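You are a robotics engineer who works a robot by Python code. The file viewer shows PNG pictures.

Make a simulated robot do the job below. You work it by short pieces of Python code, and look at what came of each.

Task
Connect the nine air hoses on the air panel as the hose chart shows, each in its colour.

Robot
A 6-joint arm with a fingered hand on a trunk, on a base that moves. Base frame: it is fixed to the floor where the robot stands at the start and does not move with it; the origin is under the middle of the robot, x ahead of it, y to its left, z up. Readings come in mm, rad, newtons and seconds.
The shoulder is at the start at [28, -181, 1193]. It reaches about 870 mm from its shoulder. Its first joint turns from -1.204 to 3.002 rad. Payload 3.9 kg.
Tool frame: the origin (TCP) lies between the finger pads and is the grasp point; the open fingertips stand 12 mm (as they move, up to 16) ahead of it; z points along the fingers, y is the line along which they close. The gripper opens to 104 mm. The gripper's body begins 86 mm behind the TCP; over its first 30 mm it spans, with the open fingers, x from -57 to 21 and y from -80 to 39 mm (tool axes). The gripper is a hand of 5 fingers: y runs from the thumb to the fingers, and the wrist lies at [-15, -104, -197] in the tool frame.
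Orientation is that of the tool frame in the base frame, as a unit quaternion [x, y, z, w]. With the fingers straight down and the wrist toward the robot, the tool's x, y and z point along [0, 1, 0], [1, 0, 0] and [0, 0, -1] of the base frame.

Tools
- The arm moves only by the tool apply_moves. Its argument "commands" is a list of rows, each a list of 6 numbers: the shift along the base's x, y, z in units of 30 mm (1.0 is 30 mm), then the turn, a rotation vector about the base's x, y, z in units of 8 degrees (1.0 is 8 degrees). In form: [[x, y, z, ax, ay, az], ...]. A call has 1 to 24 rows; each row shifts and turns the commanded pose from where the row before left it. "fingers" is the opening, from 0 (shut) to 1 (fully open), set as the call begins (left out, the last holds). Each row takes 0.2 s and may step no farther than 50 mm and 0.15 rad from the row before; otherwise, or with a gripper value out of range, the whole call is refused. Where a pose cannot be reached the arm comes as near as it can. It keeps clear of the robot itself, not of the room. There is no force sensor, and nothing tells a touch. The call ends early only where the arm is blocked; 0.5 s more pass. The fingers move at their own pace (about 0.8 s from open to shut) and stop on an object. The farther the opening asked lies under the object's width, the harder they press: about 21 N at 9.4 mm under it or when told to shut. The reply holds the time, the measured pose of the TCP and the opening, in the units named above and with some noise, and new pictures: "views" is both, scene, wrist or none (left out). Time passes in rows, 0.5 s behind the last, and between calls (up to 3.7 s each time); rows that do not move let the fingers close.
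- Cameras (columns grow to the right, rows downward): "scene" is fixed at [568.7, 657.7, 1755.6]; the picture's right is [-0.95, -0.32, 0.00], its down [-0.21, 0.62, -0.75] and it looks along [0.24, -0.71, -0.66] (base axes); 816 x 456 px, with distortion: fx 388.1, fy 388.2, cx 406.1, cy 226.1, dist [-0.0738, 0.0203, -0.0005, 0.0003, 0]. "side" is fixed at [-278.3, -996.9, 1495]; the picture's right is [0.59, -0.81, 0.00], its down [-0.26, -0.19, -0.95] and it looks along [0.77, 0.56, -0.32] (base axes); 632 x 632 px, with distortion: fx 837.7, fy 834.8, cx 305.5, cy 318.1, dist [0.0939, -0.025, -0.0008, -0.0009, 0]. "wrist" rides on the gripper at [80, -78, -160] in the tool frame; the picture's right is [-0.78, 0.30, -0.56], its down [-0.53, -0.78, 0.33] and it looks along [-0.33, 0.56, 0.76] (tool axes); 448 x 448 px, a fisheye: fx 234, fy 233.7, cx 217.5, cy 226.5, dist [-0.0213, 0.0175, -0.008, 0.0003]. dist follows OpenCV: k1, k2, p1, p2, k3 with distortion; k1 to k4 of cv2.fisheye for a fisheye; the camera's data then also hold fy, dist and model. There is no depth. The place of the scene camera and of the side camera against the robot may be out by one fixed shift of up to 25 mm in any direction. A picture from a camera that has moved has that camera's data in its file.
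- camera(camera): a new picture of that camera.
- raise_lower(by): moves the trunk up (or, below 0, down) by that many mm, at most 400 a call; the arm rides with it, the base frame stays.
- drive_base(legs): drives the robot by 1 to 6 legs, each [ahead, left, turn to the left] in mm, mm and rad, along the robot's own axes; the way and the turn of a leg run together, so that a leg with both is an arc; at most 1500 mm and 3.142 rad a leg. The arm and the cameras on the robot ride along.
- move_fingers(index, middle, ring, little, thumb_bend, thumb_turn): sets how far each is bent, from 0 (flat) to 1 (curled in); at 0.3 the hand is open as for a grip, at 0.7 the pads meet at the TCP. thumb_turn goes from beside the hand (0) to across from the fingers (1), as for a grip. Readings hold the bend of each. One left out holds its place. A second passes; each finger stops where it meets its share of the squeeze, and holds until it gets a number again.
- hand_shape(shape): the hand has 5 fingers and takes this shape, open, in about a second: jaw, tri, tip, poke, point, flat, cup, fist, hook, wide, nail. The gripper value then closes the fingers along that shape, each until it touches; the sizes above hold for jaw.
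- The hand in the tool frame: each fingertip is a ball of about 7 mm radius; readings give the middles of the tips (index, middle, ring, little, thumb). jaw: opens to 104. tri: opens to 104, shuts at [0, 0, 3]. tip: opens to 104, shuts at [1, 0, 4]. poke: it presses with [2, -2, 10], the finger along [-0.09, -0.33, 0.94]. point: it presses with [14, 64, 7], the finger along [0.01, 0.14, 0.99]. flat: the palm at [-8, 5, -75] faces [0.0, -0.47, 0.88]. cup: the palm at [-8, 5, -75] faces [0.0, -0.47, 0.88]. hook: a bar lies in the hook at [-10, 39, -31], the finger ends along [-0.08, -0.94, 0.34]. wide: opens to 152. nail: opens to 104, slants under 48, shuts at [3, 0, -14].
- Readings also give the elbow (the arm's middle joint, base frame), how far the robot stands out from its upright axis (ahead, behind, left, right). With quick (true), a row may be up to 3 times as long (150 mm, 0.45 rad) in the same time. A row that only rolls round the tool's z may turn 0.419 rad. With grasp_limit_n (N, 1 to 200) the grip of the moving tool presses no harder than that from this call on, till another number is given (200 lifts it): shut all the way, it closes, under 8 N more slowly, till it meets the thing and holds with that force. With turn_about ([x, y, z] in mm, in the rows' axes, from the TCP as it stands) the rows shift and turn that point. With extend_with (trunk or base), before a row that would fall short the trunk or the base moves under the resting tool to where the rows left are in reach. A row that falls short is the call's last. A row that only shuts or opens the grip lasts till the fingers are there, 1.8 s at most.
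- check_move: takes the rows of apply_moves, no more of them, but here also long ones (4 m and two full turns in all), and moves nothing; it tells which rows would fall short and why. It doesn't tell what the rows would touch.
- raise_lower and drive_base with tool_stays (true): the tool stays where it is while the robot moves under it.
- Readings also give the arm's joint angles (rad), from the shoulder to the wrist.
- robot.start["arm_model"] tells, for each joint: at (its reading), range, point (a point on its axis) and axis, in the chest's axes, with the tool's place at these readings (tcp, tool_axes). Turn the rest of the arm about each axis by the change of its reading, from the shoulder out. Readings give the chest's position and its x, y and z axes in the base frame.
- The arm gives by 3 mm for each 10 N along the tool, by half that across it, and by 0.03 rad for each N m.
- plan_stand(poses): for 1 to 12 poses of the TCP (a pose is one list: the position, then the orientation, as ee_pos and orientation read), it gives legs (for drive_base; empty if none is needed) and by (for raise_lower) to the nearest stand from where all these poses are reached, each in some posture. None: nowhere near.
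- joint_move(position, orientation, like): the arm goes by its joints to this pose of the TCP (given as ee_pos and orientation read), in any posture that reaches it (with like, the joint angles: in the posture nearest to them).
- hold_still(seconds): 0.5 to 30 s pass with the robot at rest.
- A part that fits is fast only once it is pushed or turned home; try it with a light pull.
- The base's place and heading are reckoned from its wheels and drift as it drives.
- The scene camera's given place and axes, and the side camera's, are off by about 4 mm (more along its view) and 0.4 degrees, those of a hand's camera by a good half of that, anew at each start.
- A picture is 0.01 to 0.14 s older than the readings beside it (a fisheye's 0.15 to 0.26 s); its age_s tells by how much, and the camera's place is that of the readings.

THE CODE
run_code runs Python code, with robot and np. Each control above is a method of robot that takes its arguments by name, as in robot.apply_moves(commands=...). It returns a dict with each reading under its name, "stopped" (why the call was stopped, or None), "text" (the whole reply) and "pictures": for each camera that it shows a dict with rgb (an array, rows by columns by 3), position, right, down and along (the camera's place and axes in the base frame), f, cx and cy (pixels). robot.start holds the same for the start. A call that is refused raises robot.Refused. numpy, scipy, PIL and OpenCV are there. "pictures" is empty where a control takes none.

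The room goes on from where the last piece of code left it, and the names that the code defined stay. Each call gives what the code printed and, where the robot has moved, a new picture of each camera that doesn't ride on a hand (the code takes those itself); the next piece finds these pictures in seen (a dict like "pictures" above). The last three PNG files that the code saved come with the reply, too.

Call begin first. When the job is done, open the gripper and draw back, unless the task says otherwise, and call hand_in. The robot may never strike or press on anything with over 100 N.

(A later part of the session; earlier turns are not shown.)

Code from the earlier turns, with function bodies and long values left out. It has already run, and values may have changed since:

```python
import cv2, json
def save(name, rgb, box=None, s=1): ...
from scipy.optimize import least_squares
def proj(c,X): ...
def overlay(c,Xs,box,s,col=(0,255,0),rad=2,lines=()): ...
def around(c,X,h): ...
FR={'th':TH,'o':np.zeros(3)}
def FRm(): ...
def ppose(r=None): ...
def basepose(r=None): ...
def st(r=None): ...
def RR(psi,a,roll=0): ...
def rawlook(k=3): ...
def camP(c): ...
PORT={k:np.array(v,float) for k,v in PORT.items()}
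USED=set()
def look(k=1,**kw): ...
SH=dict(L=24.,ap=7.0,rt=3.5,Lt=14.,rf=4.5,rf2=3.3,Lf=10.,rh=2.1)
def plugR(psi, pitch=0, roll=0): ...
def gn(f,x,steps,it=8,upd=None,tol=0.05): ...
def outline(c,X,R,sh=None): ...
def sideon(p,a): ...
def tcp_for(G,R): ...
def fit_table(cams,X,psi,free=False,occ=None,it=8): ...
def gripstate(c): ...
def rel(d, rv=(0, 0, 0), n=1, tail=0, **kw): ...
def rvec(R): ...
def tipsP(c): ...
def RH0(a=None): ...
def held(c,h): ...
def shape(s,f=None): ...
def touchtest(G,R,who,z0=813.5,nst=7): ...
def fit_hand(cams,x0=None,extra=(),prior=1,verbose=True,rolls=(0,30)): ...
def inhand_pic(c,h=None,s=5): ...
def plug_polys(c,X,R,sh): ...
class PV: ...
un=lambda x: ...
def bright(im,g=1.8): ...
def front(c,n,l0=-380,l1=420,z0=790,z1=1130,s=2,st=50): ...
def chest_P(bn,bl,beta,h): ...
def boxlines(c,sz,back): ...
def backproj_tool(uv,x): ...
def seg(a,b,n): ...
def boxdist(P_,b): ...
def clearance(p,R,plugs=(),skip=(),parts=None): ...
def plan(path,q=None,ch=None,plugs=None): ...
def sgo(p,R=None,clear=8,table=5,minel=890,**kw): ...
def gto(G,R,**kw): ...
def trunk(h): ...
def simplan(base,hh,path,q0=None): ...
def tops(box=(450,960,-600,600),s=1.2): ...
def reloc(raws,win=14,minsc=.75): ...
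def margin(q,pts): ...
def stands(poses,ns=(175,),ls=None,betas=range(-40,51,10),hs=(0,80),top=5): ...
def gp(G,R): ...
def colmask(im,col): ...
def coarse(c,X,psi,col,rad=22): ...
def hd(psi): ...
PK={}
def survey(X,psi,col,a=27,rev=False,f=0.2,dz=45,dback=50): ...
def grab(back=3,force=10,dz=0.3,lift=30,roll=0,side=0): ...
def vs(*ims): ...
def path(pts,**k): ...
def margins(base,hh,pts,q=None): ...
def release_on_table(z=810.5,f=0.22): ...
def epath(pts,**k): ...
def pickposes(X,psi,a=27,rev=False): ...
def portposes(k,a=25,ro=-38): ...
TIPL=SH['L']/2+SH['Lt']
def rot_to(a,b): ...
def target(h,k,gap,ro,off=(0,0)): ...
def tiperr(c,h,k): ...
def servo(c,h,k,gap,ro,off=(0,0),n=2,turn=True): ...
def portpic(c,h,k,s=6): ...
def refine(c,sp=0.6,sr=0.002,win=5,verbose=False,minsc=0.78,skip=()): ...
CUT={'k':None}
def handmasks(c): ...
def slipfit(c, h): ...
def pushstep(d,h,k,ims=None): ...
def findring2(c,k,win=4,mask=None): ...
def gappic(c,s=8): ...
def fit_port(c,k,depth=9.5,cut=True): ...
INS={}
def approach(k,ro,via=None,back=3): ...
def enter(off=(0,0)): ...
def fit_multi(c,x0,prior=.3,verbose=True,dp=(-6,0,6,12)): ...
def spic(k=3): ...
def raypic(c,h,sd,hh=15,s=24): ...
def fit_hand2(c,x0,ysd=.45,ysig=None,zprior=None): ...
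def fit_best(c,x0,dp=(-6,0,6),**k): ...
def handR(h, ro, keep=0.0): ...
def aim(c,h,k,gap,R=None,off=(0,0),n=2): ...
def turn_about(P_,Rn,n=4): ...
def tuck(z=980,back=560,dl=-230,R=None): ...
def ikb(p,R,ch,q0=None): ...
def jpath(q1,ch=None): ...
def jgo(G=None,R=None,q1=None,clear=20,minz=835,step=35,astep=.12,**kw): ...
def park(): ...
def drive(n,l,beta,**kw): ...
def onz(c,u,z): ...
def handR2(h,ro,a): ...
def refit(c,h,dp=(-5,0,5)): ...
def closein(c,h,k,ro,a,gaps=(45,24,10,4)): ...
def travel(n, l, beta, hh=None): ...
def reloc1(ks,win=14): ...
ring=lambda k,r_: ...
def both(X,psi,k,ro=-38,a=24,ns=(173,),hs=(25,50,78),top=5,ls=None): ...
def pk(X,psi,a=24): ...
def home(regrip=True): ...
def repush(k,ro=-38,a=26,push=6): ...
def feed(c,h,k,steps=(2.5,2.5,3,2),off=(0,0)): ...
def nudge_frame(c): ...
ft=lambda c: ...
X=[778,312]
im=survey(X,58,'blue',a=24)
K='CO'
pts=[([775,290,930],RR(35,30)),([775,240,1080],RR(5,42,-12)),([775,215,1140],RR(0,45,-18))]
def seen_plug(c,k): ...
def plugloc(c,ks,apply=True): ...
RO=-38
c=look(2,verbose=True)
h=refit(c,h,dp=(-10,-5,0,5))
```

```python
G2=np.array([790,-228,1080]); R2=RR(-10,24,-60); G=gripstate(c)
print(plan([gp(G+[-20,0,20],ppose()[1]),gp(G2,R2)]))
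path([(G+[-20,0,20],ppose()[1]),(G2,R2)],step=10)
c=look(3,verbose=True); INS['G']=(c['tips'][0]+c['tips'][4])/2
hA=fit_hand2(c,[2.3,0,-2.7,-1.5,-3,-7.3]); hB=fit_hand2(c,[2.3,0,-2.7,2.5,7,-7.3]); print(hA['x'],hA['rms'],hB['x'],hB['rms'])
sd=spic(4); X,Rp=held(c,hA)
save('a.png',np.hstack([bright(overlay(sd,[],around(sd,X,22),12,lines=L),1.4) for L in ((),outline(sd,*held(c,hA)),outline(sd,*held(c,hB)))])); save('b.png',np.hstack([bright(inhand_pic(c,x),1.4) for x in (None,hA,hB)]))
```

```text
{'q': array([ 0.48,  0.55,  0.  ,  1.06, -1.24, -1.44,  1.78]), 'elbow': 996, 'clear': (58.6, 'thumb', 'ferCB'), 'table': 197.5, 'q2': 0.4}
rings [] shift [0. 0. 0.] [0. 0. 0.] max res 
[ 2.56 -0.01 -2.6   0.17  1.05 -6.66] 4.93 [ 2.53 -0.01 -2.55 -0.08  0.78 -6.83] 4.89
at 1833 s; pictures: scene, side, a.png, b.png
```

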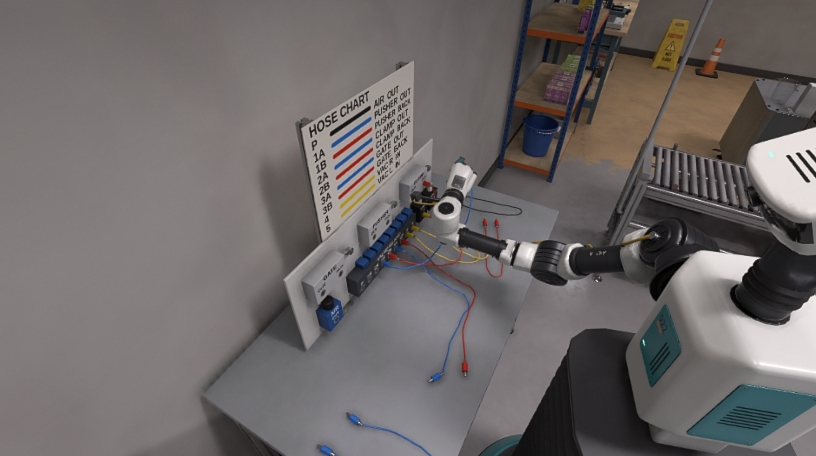

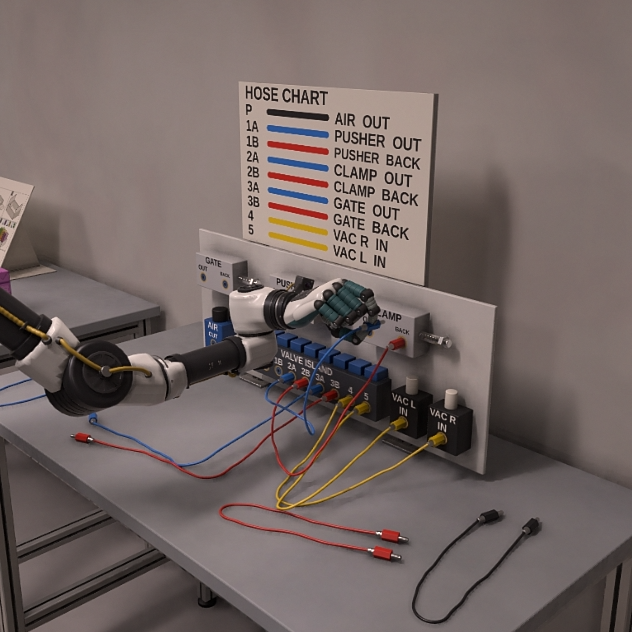

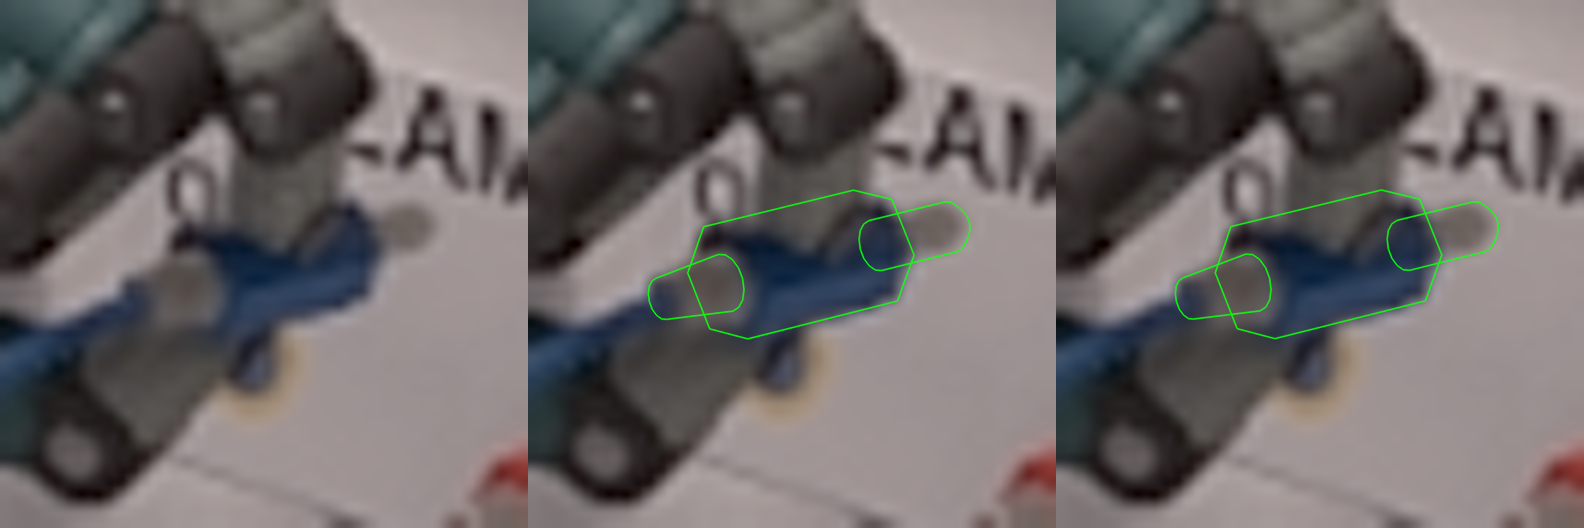

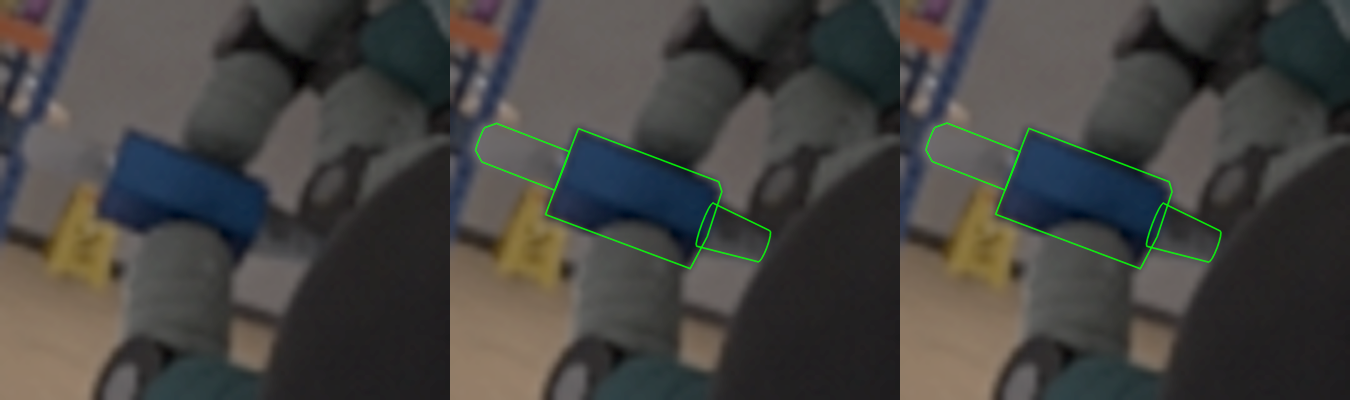

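```python
PP={'p':None}
def fit_hand2(c,x0,ysd=.45,ysig=None,zprior=None):
    G=INS.get('G'); H0=RH0(); x=np.array(x0,float)
    un=lambda x:(c['tp']+c['tR']@(G+H0@x[:3]),c['tR']@H0@plugR(*x[3:]),SH)
    for blur,pad in ((1.3,5),(.7,3)):
        p=PV(c,*un(x),*handmasks(c),blur=blur,pad=pad)
        pr=lambda x:np.r_[x[1]/ysd*2.5,0 if PP['p'] is None else (x[4]-PP['p'][0])/PP['p'][1]*6]
        x,sd=gn(lambda x:np.r_[p.res(*un(x))/2,pr(x)],x,np.array([.2,.2,.3,.7,1,3])*(1.5 if blur>1 else 1),it=12,upd=lambda x:p.res(*un(x),upd=True))
    return dict(x=x,X=G+H0@x[:3],R=H0@plugR(*x[3:]),rms=round(float(p.rms),2))
PP['p']=(1.8,1.0)
path([(G+[-20,0,20],RR(0,25,RO)),([800,-133,1018],RR(0,25,RO))],step=10)
c=look(3); plugloc(c,['CB','VL','VR','5','4','3B']); c=look(2); h=refit(c,hA)
c,h,im=closein(c,h,K,RO,25,gaps=(45,30,20,10,4)); save('b.png',im); print(FR['o'][2],c['tp']-c['rp'])
save('a.png',bright(overlay(c,[],(150,215,260,300),7,lines=outline(c,*held(c,h))+[ring(K,11.6),ring(K,3.8)]),1.2))
```

```text
CB [-0.6  0.2 61.1] 5.0  VL [-0.2 -0.1 28.5] 4.4  VR [-1.4 -0.5 44.8] 7.0  5 [-0.1 -0.4 52.5] 4.0  4 [-0.2  0.5  2.1] 4.3  3B [ 0.3  0.9 71.6] 7.1
 plugloc extra [ 0.11 -0.26 -0.12] total [ 1.17 -0.1   0.41] maxres 2.6
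fit [ 2.   0.1 -3.9 -4.5  1.8 -9.9] [5.63, 5.65, 5.65] tip spread [0.  0.2 0.2]
clear at home [(6.7, 'index', 'cylc'), (7.6, 'thumb', 'cylc')] plug axis [1.   0.03 0.04]
fit [ 2.1  0.  -3.5 -3.   1.8 -7.7] [7.33, 7.39, 7.41] tip spread [0. 0. 0.]
45 err [-47.76  -0.01  -0.06] [2.47 1.09] rings 1 w 9.9
fit [ 2.   0.1 -3.7 -3.1  1.8 -5.1] [5.9, 5.9, 5.91] tip spread [0.  0.1 0.1]
30 err [-28.62  -0.31   0.82] [2.9 1.4] rings 1 w 9.9
fit [ 2.1  0.1 -3.3 -3.7  1.8 -6.2] [6.18, 6.34, 6.98] tip spread [0.  0.2 1.3]
20 err [-20.5   -0.21  -0.55] [2.54 1.71] rings 1 w 9.9
fit [ 1.9 -0.  -4.1 -3.6  1.8 -5.5] [7.36, 7.4, 7.4] tip spread [0.  0.  0.2]
10 err [-9.98  0.83 -0.04] [2.37 1.64] rings 1 w 9.9
fit [ 1.9  0.  -4.4 -6.   1.8 -6.7] [7.73] tip spread [0.]
4 err [-3.41 -1.49  0.94] [0.54 3.15] rings 1 w 9.9
0.021947189149400526 [-0.17  0.05 -0.15]
at 1850 s; pictures: scene, side, b.png, a.png
```

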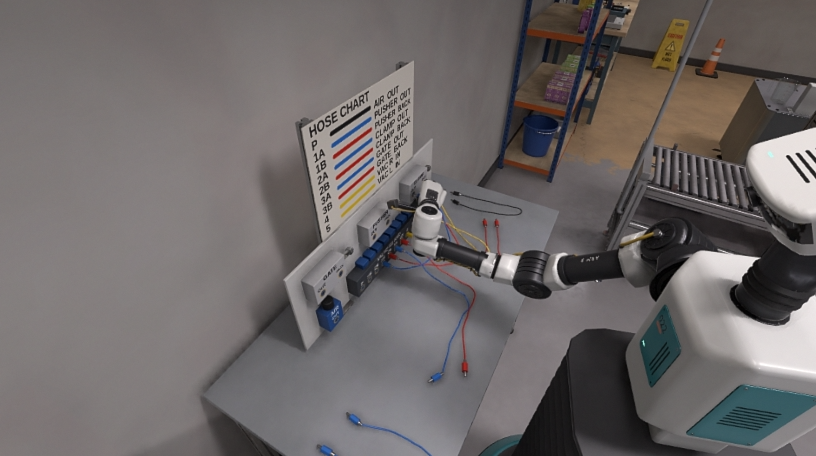

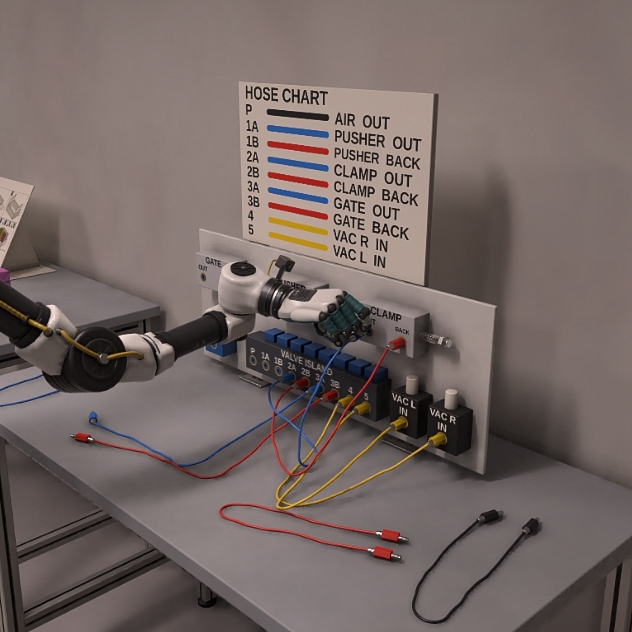

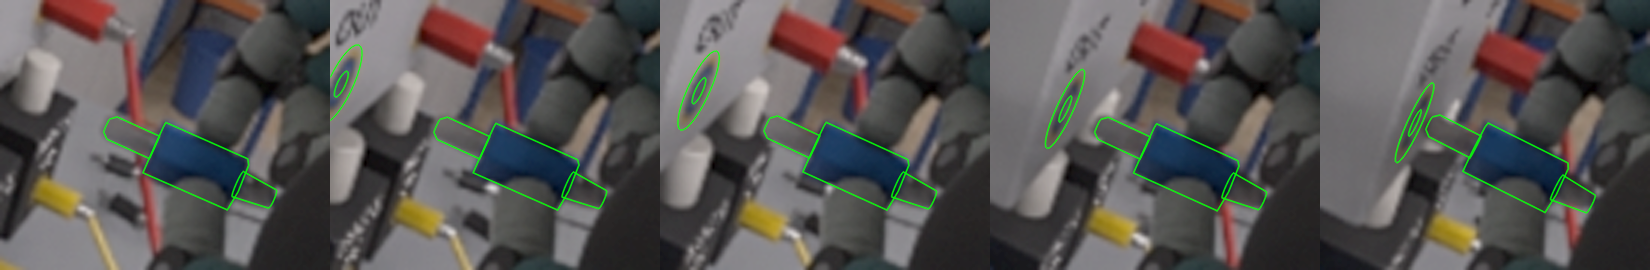

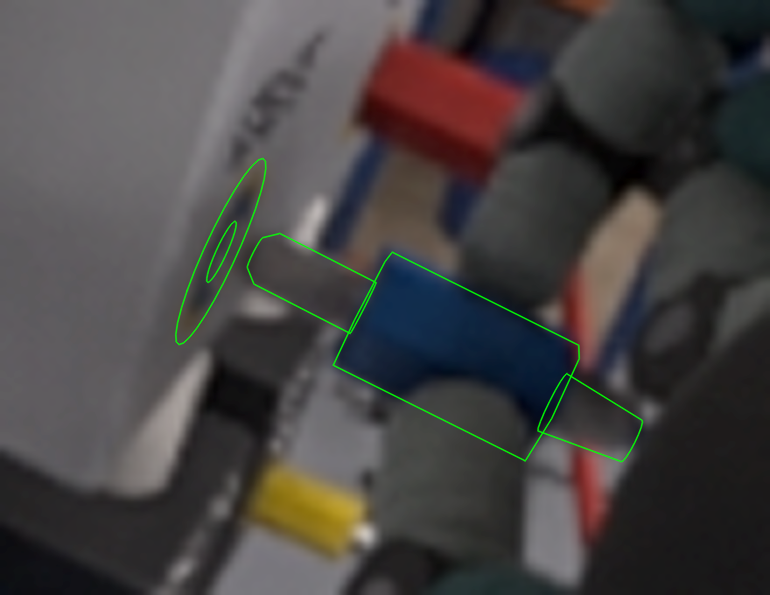

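```python
import inspect
c=look(2); h=refit(c,h,(0,)); print(h['x'],tiperr(c,h,K))
from PIL import Image
Image.fromarray(portpic(c,h,K,5)).save('a.png'); Image.fromarray(c['rgb']).resize((896,896)).save('b.png')
```

```text
fit [ 2.   0.  -5.1 -7.3  1.8 -8.8] [7.13] tip spread [0.]
[ 2.03  0.04 -5.14 -7.27  1.81 -8.75] (array([-3.69, -2.52,  0.75]), array([-0.48,  3.95]))
at 1851 s; pictures: scene, side, a.png, b.png
```

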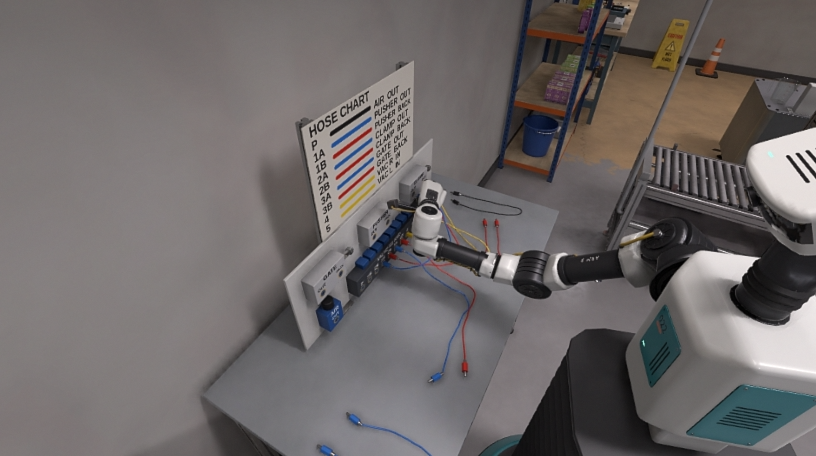

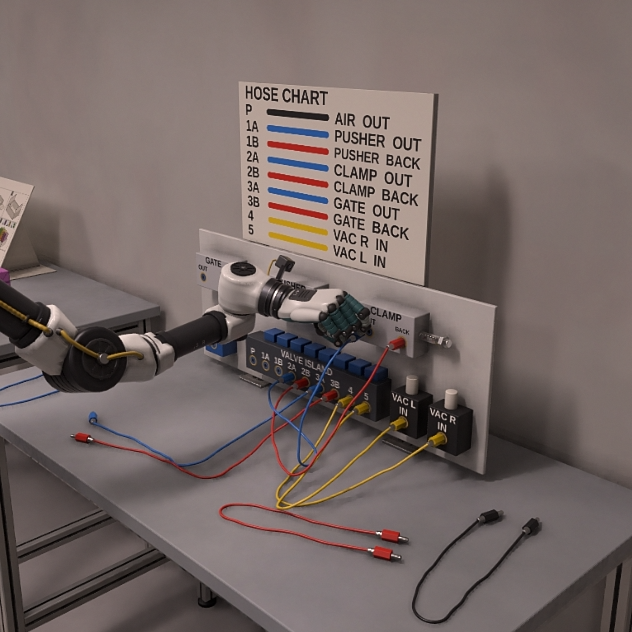

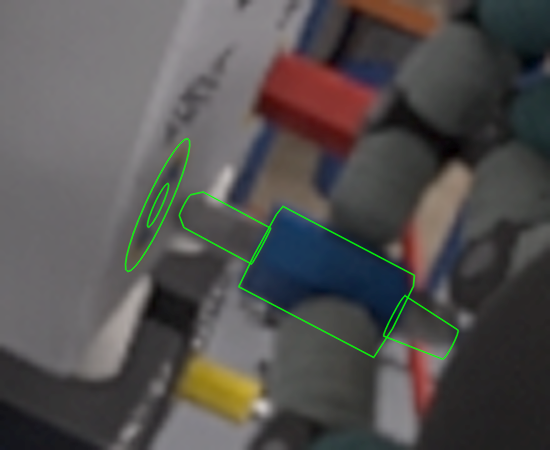

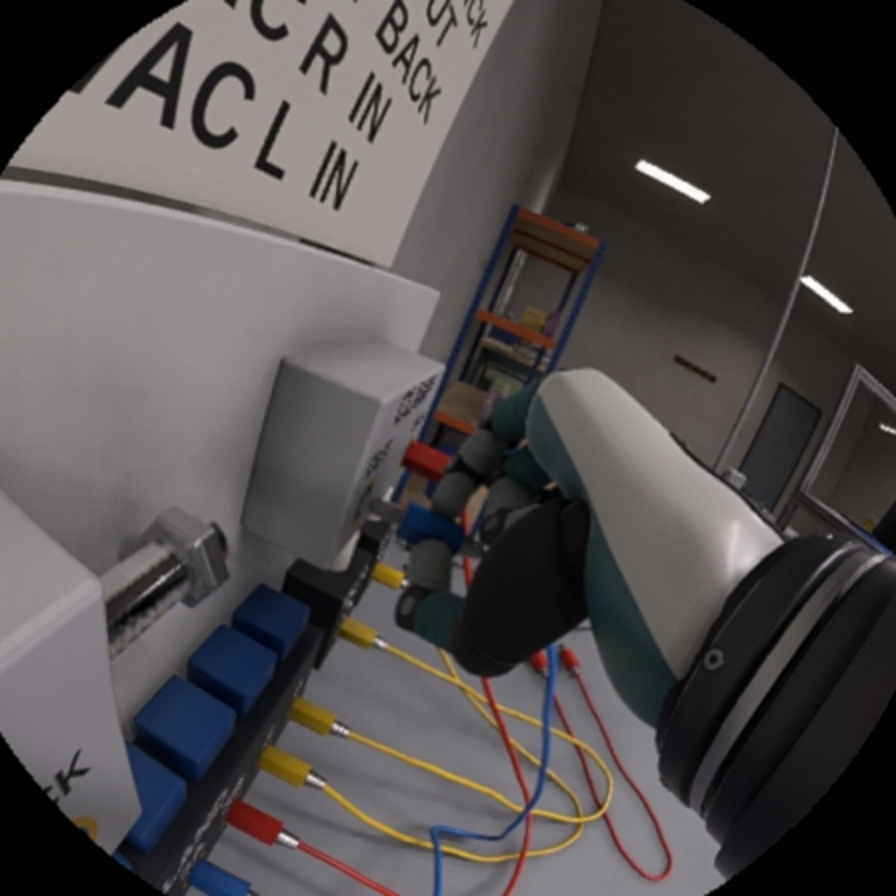

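```python
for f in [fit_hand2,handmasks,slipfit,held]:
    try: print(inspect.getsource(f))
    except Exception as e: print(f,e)
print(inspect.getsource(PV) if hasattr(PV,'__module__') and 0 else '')
c=look(4)
im=bright(overlay(c,[],(170,235,250,290),12,lines=[]),1.7); Image.fromarray(im).save('a.png')
h2=dict(h); 
import copy
hh=fit_hand2(c,np.array([1.9,0,-3.5,-3.5,1.8,-5.]))
print(hh['x'],hh['rms'],tiperr(c,hh,K))
Image.fromarray(bright(overlay(c,[],(170,235,250,290),12,lines=outline(c,*held(c,hh))),1.7)).save('b.png')
```

```text
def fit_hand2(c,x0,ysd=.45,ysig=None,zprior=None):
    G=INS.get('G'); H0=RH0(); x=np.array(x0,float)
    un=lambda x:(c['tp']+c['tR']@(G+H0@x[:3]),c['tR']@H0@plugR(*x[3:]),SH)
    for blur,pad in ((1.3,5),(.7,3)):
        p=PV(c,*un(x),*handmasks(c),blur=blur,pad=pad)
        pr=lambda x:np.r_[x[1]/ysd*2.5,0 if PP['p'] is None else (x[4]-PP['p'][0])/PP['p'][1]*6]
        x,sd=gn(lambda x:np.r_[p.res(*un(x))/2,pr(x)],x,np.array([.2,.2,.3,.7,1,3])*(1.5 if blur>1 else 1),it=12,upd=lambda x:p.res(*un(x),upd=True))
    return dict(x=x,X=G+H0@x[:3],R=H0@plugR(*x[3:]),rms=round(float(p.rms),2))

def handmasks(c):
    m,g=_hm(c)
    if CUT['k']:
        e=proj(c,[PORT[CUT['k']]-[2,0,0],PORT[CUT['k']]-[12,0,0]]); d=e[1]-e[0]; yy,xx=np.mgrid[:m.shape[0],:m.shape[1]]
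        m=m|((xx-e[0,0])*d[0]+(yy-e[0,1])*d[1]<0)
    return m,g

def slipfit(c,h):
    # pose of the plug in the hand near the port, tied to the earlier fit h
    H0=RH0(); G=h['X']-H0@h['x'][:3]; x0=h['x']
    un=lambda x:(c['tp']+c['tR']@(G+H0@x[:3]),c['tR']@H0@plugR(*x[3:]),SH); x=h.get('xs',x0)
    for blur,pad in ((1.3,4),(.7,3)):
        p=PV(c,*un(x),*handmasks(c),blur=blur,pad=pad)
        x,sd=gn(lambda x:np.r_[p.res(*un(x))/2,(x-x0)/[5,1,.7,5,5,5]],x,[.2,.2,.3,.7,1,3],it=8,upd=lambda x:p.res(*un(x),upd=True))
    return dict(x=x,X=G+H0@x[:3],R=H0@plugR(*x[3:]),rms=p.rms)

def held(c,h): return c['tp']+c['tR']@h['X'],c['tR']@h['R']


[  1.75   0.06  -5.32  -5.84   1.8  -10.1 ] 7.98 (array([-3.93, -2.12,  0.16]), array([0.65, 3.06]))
at 1853 s; pictures: scene, side, a.png, b.png
```

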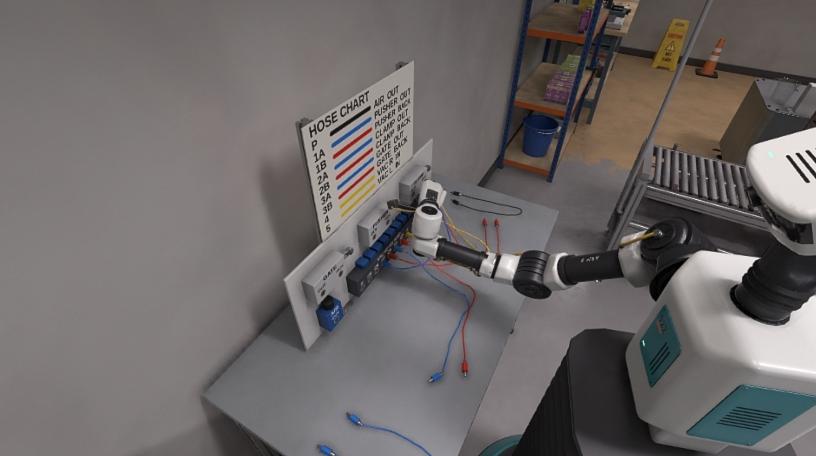

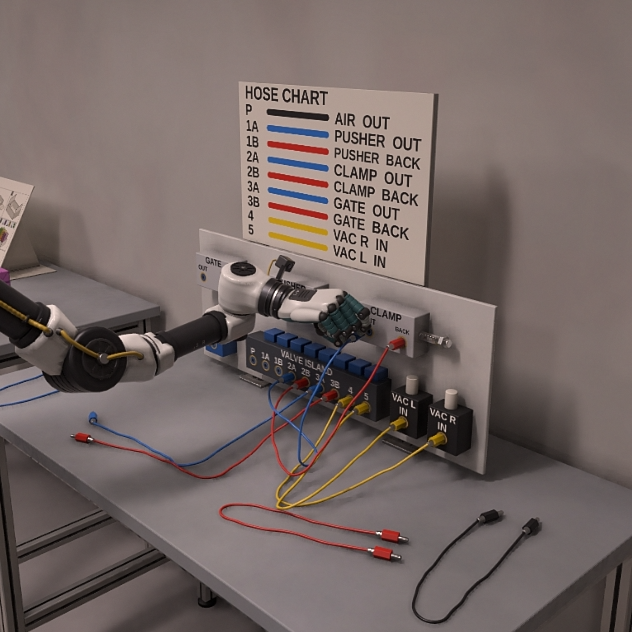

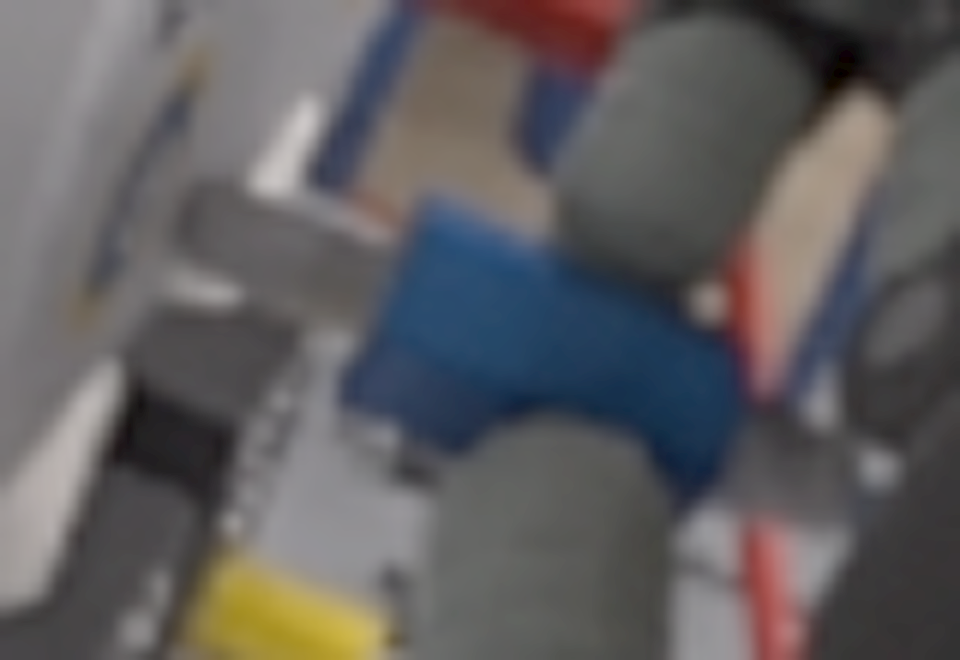

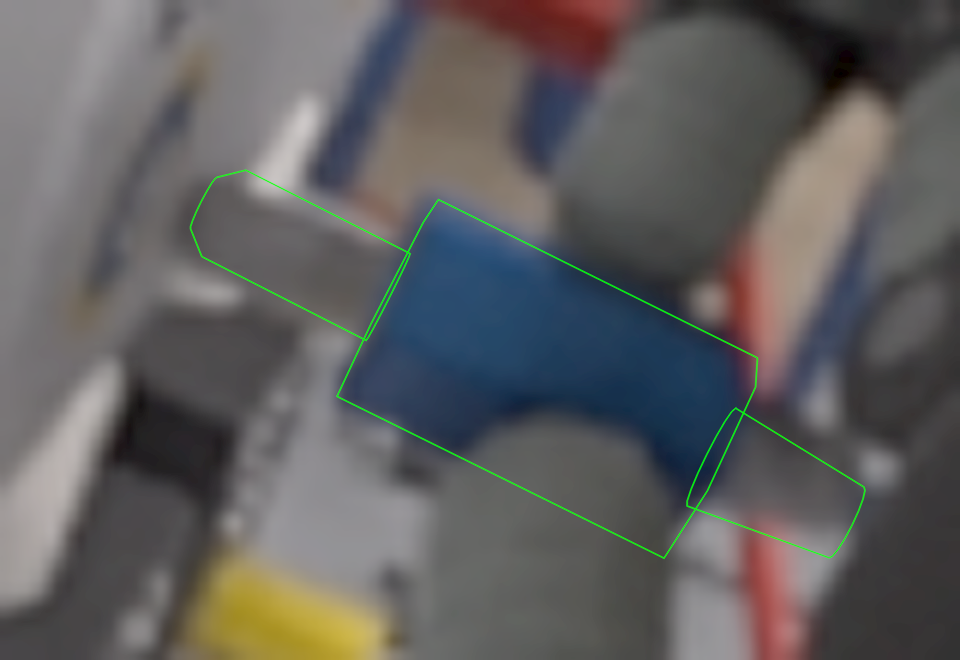

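```python
PP['p']=None; outs=[]
for pit in (-8,-3,2):
  for yaw in (-8,-3,2):
    hh=fit_hand2(c,np.array([1.9,0,-3.5,yaw,pit,-5.])); outs.append(hh); print(hh['x'].round(1),hh['rms'],*tiperr(c,hh,K))
outs.sort(key=lambda o:o['rms']); hh=outs[0]
Image.fromarray(bright(overlay(c,[],(170,235,250,290),12,lines=outline(c,*held(c,hh))),1.7)).save('b.png')
print(c['width'],c['tp'],c['rp'],len(c['ob']))
```

```text
[  1.9  -0.   -5.8  -4.2   7.2 -10.5] 7.98 [-3.96 -0.39  1.27] [5.28 6.32]
[  1.9   0.   -5.7  -5.3   4.2 -10.4] 7.98 [-3.89 -1.52  0.63] [2.52 4.65]
[ 1.9  0.  -5.  -3.4  2.9 -9.8] 7.89 [-3.86 -0.75  0.13] [3.28 2.44]
[  1.8  -0.1  -5.6  -4.9   3.3 -10.1] 8.1 [-3.9  -1.65  0.25] [2.33 3.67]
[ 1.7  0.1 -5.3 -6.6 -0.  -9.9] 8.12 [-4.   -2.88 -0.29] [-1.04  2.06]
[  2.1  -0.   -5.3   0.2   7.5 -10.9] 7.86 [-3.95  1.55  0.63] [8.91 3.89]
[ 1.6  0.  -5.5 -6.9  0.1 -9.6] 7.87 [-4.02 -3.1  -0.24] [-1.25  2.36]
[  1.8   0.   -5.8  -6.2   4.4 -10.6] 7.74 [-3.91 -1.87  0.79] [1.97 5.3 ]
[  2.    0.   -5.1  -0.6   6.6 -10.9] 8.04 [-3.98  1.16  0.62] [7.76 3.65]
9.3 [ 866.4  -142.04 1007.33] [ 866.48 -142.06 1007.39] 1
at 1853 s; pictures: b.png
```

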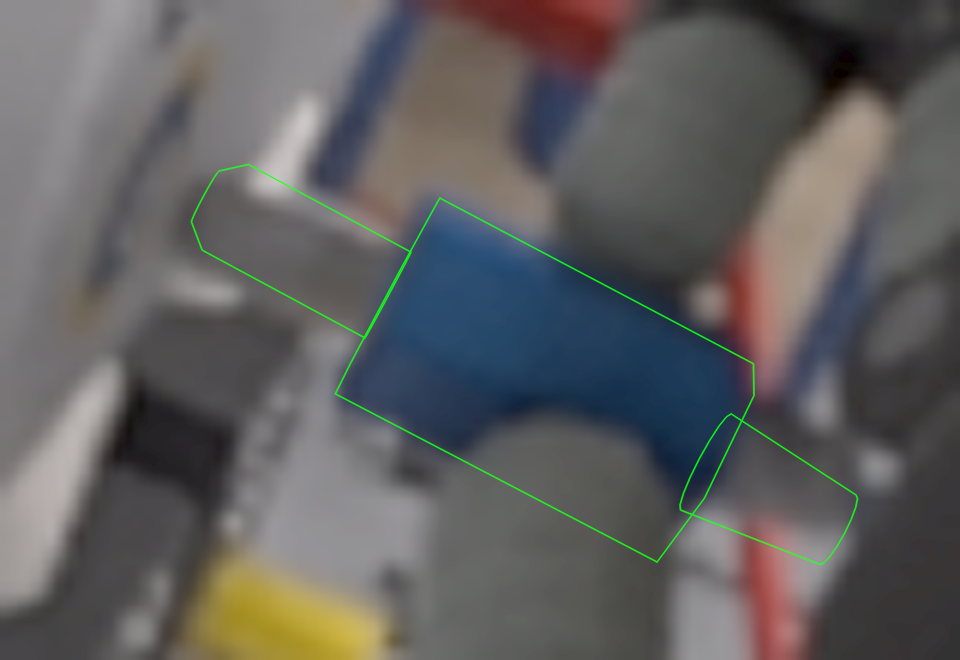

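```python
print(SH,TIPL)
from scipy.optimize import least_squares
G=INS['G']; H0=RH0()
def un(x): return c['tp']+c['tR']@(G+H0@x[:3]),c['tR']@H0@plugR(*x[3:])
X,R=un(hh['x']); 
for s in (TIPL,12,0,-12,-20): print(s,((proj(c,[X+s*R[:,0]])[0]-[170,235]+.5)*12).round())
print('cam dir',((X-c['pos'])/np.linalg.norm(X-c['pos'])).round(2) if 'pos' in c else c.keys())
print(c['tips'])
```

```text
{'L': np.float64(23.919031530179257), 'ap': np.float64(6.588758903516673), 'rt': np.float64(3.238009126976425), 'Lt': np.float64(13.741220134039327), 'rf': np.float64(3.640249601907105), 'rf2': np.float64(2.640755223170323), 'Lf': np.float64(10.101829272765656), 'rh': 2.1} 25.700735899128958
25.700735899128958 [205. 197.]
12 [388. 295.]
0 [547. 380.]
-12 [706. 462.]
-20 [811. 516.]
cam dir dict_keys(['position', 'right', 'down', 'along', 'f', 'cx', 'cy', 'fy', 'dist', 'model', 'age_s', 'rgb', 'tp', 'tR', 'tips', 'width', 'q', 'sd', 'rp', 'rR', 'ob'])
[[  2.4  11.4 -12.6]
 [ -8.5  -3.6 -55.4]
 [-25.5  -5.8 -62.6]
 [-35.8  -6.9 -68.4]
 [  3.6 -13.7 -15.1]]
at 1853 s; pictures: none, as the robot has not moved
```

```python
LM=[(25.7,(180,213)),(12,(386,297)),(-12,(715,440)),(-17,(795,468))]
cp=lambda P:(proj(c,P)-[170,235]+.5)*12
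print('ray',((X-c['position'])/np.linalg.norm(X-c['position'])).round(2))
for pit in (-16,-12,-8,-4,0,4):
    def res(v):
        x=np.array([v[0],0,v[1],v[2],pit,-10]); X,R=un(x); return (cp([X+s*R[:,0] for s,_ in LM])-np.array([p for _,p in LM])).ravel()/12
    o=least_squares(res,[2,-4,-5]); x=np.array([o.x[0],0,o.x[1],o.x[2],pit,-10]); X,R=un(x); u=R[:,0]
    print(x.round(1),'res',np.sqrt(np.mean(o.fun**2)).round(2),'tip',(X+TIPL*u-PORT[K]).round(1),np.degrees([np.arctan2(u[1],u[0]),np.arcsin(u[2])]).round(1))
```

```text
ray [-0.   -0.89 -0.47]
[  2.6   0.   -3.5  -9.4 -16.  -10. ] res 1.14 tip [-4.  -7.  -3.7] [-13.1  -8.8]
[  2.5   0.   -3.7  -7.8 -12.  -10. ] res 0.84 tip [-3.7 -5.5 -2.9] [-9.3 -6.7]
[  2.3   0.   -3.8  -6.   -8.  -10. ] res 0.63 tip [-3.5 -3.9 -2. ] [-5.5 -4.6]
[  2.2   0.   -3.9  -4.3  -4.  -10. ] res 0.5 tip [-3.5 -2.3 -1.2] [-1.7 -2.5]
[  2.1   0.   -3.9  -2.5   0.  -10. ] res 0.44 tip [-3.6 -0.6 -0.3] [ 2.2 -0.4]
[  2.    0.   -3.9  -0.7   4.  -10. ] res 0.44 tip [-3.9  1.1  0.7] [6.1 1.6]
at 1853 s; pictures: none, as the robot has not moved
```

```python
x=np.array([2.1,0,-3.9,-2.2,0.7,-8]); h=dict(x=x,X=G+H0@x[:3],R=H0@plugR(*x[3:]),rms=0)
print(tiperr(c,h,K)); ims=[]
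def crop(c,h,s=6): return bright(overlay(c,[],(165,225,255,295),s,lines=outline(c,*held(c,h))),1.6)
ims.append(crop(c,h))
for d in ([3.0,0.2,0.2],[2.5,0,0],[2.5,0,0]):
    rel(d,n=2); c=look(2); print(*tiperr(c,h,K),c['width'],len(c['ob']),c['tp']-c['rp']); ims.append(crop(c,h))
Image.fromarray(np.vstack([np.hstack(ims[:2]),np.hstack(ims[2:])])).save('a.png')
```

```text
(array([-3.6 , -0.28, -0.08]), array([ 2.85, -0.04]))
[-1.13 -0.58  0.47] [ 2.86 -0.09] 9.3 1 [-0.28  0.05 -0.18]
[ 0.28 -0.17 -0.07] [ 2.9  -0.11] 9.45 1 [-0.24  0.06 -0.19]
[ 1.06 -1.08 -0.81] [ 2.83 -0.02] 8.9 1 [ 0.72 -0.05  0.28]
at 1859 s; pictures: scene, side, a.png
```

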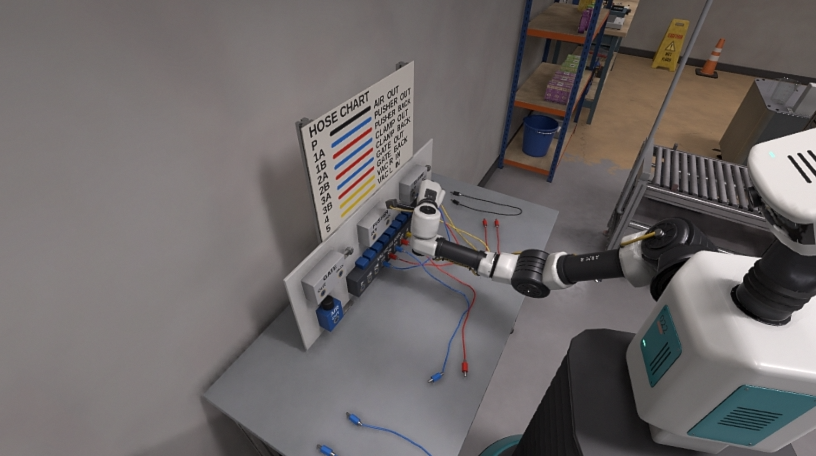

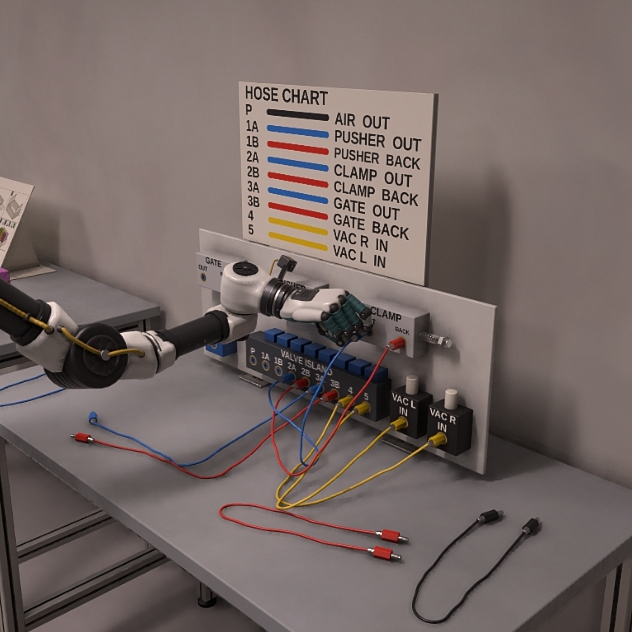

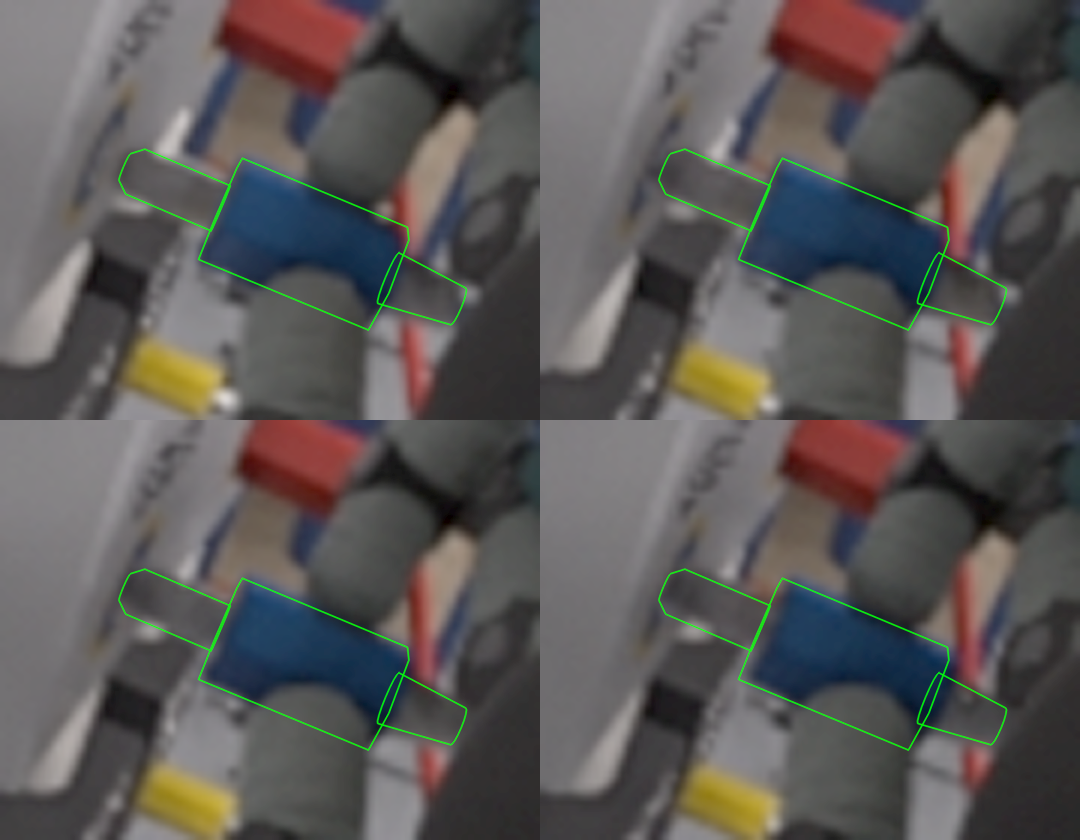

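```python
c0=look(3); rel([-7,0,0],n=2); rel([-8,0,0],n=2); c=look(4); print(*tiperr(c,h,K),c['width'],len(c['ob']))
an=np.linspace(0,6.3,30); ring=lambda r_:PORT[K]+r_*np.c_[an*0,np.cos(an),np.sin(an)]
Image.fromarray(np.vstack([bright(overlay(cc,[],(165,230,255,290),10,lines=[]),1.7) for cc in (c0,c)])).save('a.png')
Image.fromarray(np.vstack([bright(overlay(cc,[],(165,230,255,290),10,lines=[ring(11.6),ring(3.8)]),1.7) for cc in (c0,c)])).save('b.png')
```

```text
[-11.46  -1.43   0.1 ] [ 2.88 -0.11] 8.8 1
at 1865 s; pictures: scene, side, a.png, b.png
```

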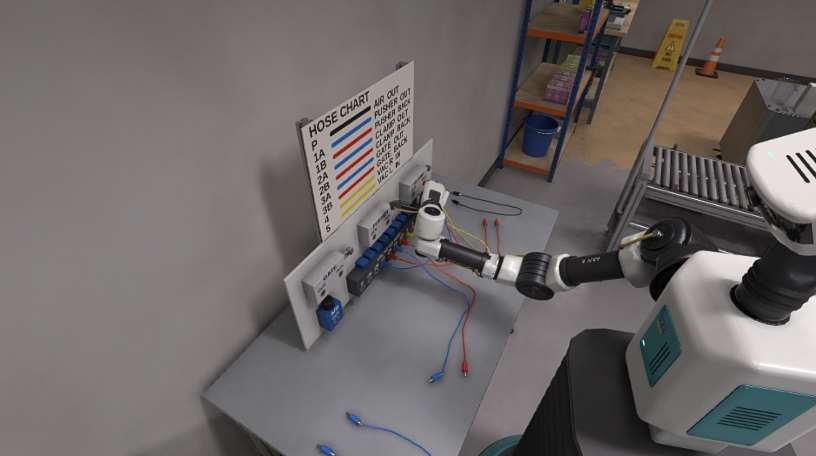

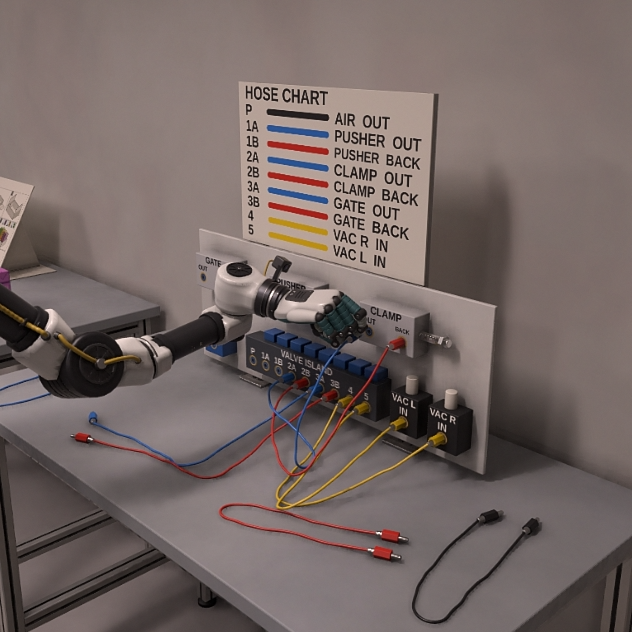

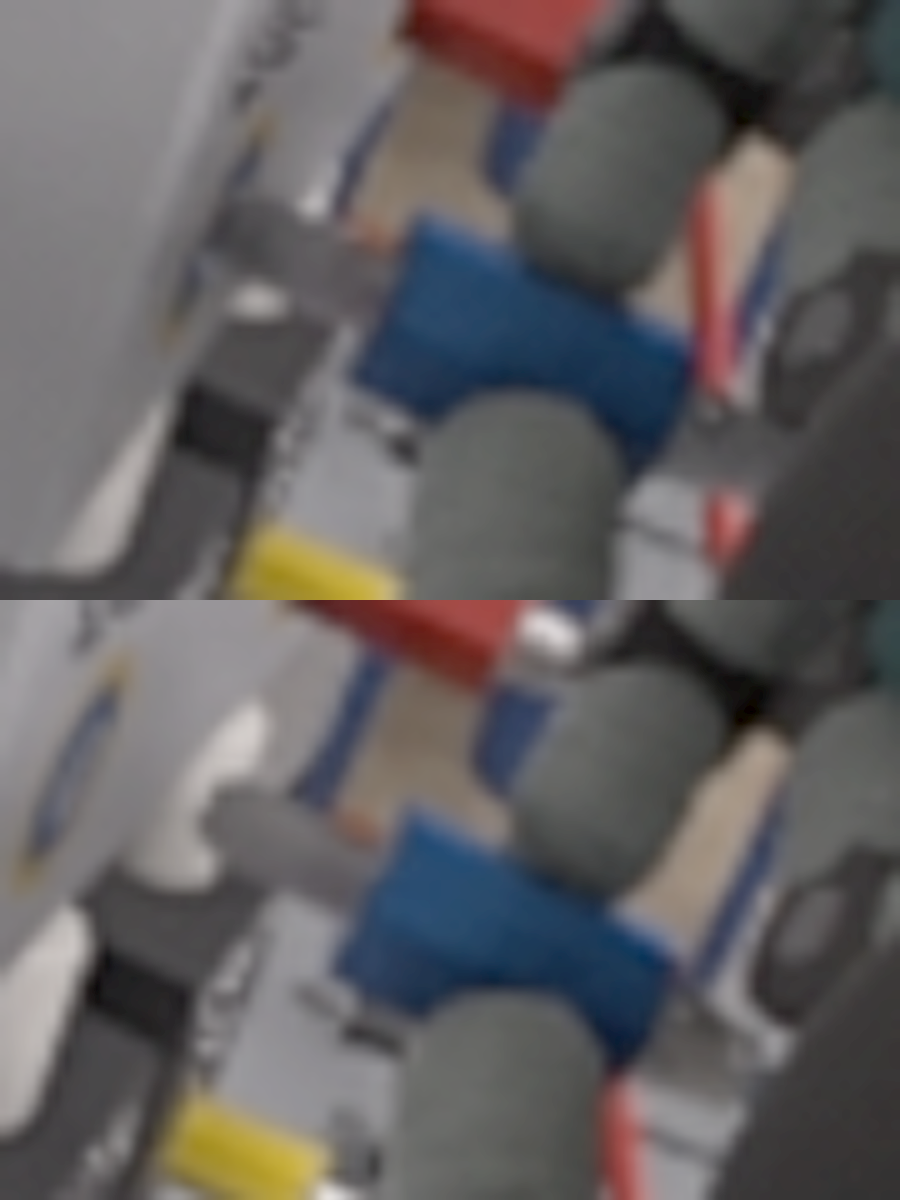

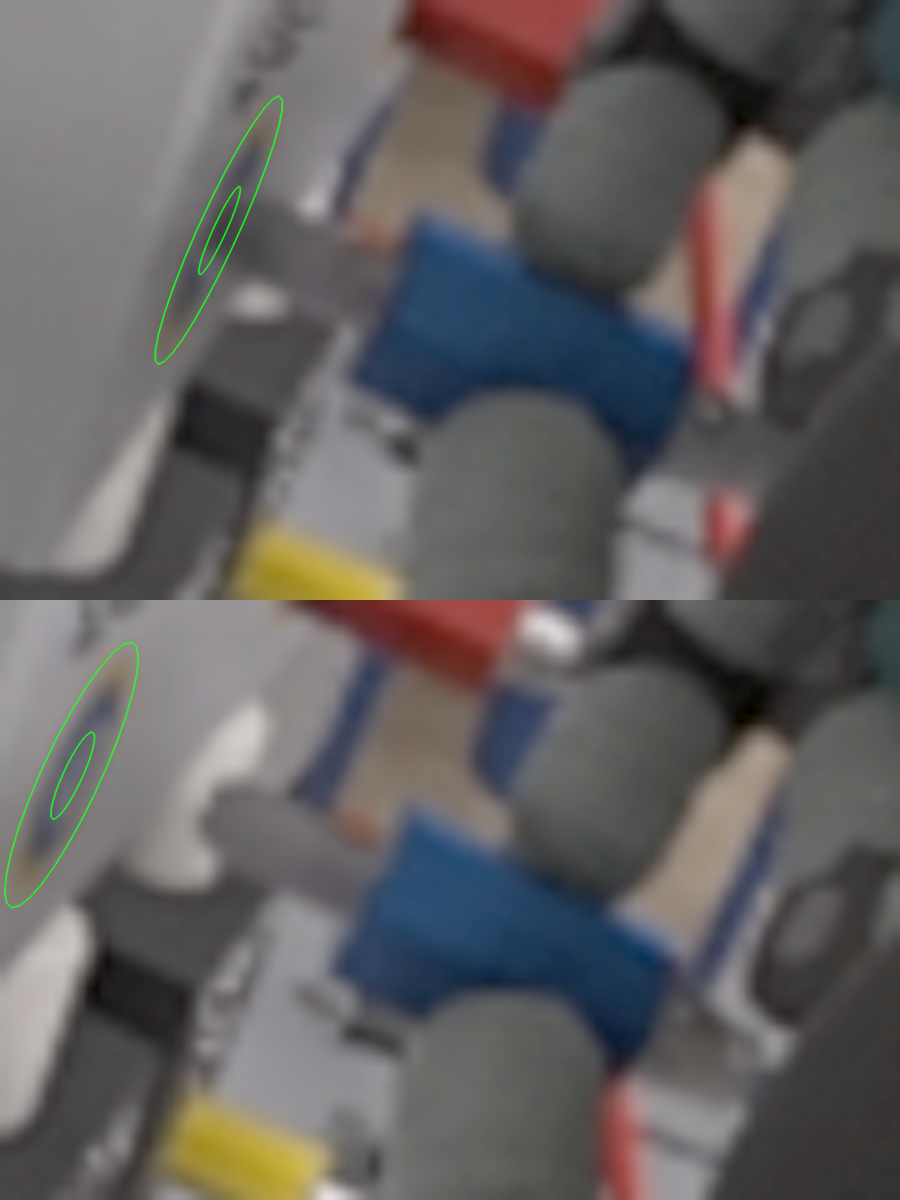

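```python
import types
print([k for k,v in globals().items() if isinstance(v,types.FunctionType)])
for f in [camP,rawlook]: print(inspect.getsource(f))
ss=[robot.camera(camera='side')['pictures']['side'] for i in range(6)]
im=np.mean([s['rgb'] for s in ss],0).astype(np.uint8)
Image.fromarray(bright(cv2.resize(im[290:370,310:420],None,fx=9,fy=9,interpolation=cv2.INTER_CUBIC),1.6)).save('a.png')
```

```text
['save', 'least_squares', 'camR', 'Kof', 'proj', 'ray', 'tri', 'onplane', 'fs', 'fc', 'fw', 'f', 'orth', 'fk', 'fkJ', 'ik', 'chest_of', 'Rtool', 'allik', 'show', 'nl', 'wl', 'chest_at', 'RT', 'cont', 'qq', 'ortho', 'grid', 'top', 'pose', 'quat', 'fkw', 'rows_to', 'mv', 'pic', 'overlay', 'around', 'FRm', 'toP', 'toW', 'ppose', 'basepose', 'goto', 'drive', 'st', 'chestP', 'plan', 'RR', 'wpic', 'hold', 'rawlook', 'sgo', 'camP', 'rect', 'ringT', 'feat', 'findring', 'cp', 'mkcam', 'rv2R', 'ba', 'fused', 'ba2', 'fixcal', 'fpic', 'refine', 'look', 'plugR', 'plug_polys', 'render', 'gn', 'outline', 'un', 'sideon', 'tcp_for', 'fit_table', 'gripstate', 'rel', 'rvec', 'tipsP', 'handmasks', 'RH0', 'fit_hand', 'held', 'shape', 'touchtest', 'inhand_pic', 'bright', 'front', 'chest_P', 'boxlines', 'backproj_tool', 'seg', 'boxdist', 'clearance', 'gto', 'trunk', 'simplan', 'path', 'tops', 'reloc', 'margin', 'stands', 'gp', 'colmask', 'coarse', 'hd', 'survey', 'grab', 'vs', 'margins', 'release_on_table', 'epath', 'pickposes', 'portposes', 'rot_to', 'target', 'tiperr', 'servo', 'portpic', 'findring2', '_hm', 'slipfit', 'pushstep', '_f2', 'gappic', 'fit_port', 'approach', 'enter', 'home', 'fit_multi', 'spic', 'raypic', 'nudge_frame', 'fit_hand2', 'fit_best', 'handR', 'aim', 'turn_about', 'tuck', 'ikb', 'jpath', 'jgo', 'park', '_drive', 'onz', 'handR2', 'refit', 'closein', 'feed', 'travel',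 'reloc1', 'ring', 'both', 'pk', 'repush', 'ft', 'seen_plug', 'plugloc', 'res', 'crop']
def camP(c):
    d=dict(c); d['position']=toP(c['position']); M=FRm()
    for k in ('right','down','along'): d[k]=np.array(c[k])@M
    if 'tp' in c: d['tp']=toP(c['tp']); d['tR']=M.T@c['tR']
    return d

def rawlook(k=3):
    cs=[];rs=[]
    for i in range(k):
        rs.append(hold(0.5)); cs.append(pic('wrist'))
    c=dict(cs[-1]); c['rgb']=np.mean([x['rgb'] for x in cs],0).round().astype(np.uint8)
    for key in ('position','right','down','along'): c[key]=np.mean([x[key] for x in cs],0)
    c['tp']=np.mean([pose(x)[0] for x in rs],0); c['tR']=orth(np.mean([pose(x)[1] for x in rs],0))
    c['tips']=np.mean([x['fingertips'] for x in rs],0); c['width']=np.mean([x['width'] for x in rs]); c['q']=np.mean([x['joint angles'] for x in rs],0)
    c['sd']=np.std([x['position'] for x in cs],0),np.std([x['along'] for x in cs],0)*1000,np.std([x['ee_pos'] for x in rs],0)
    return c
at 1865 s; pictures: a.png
```

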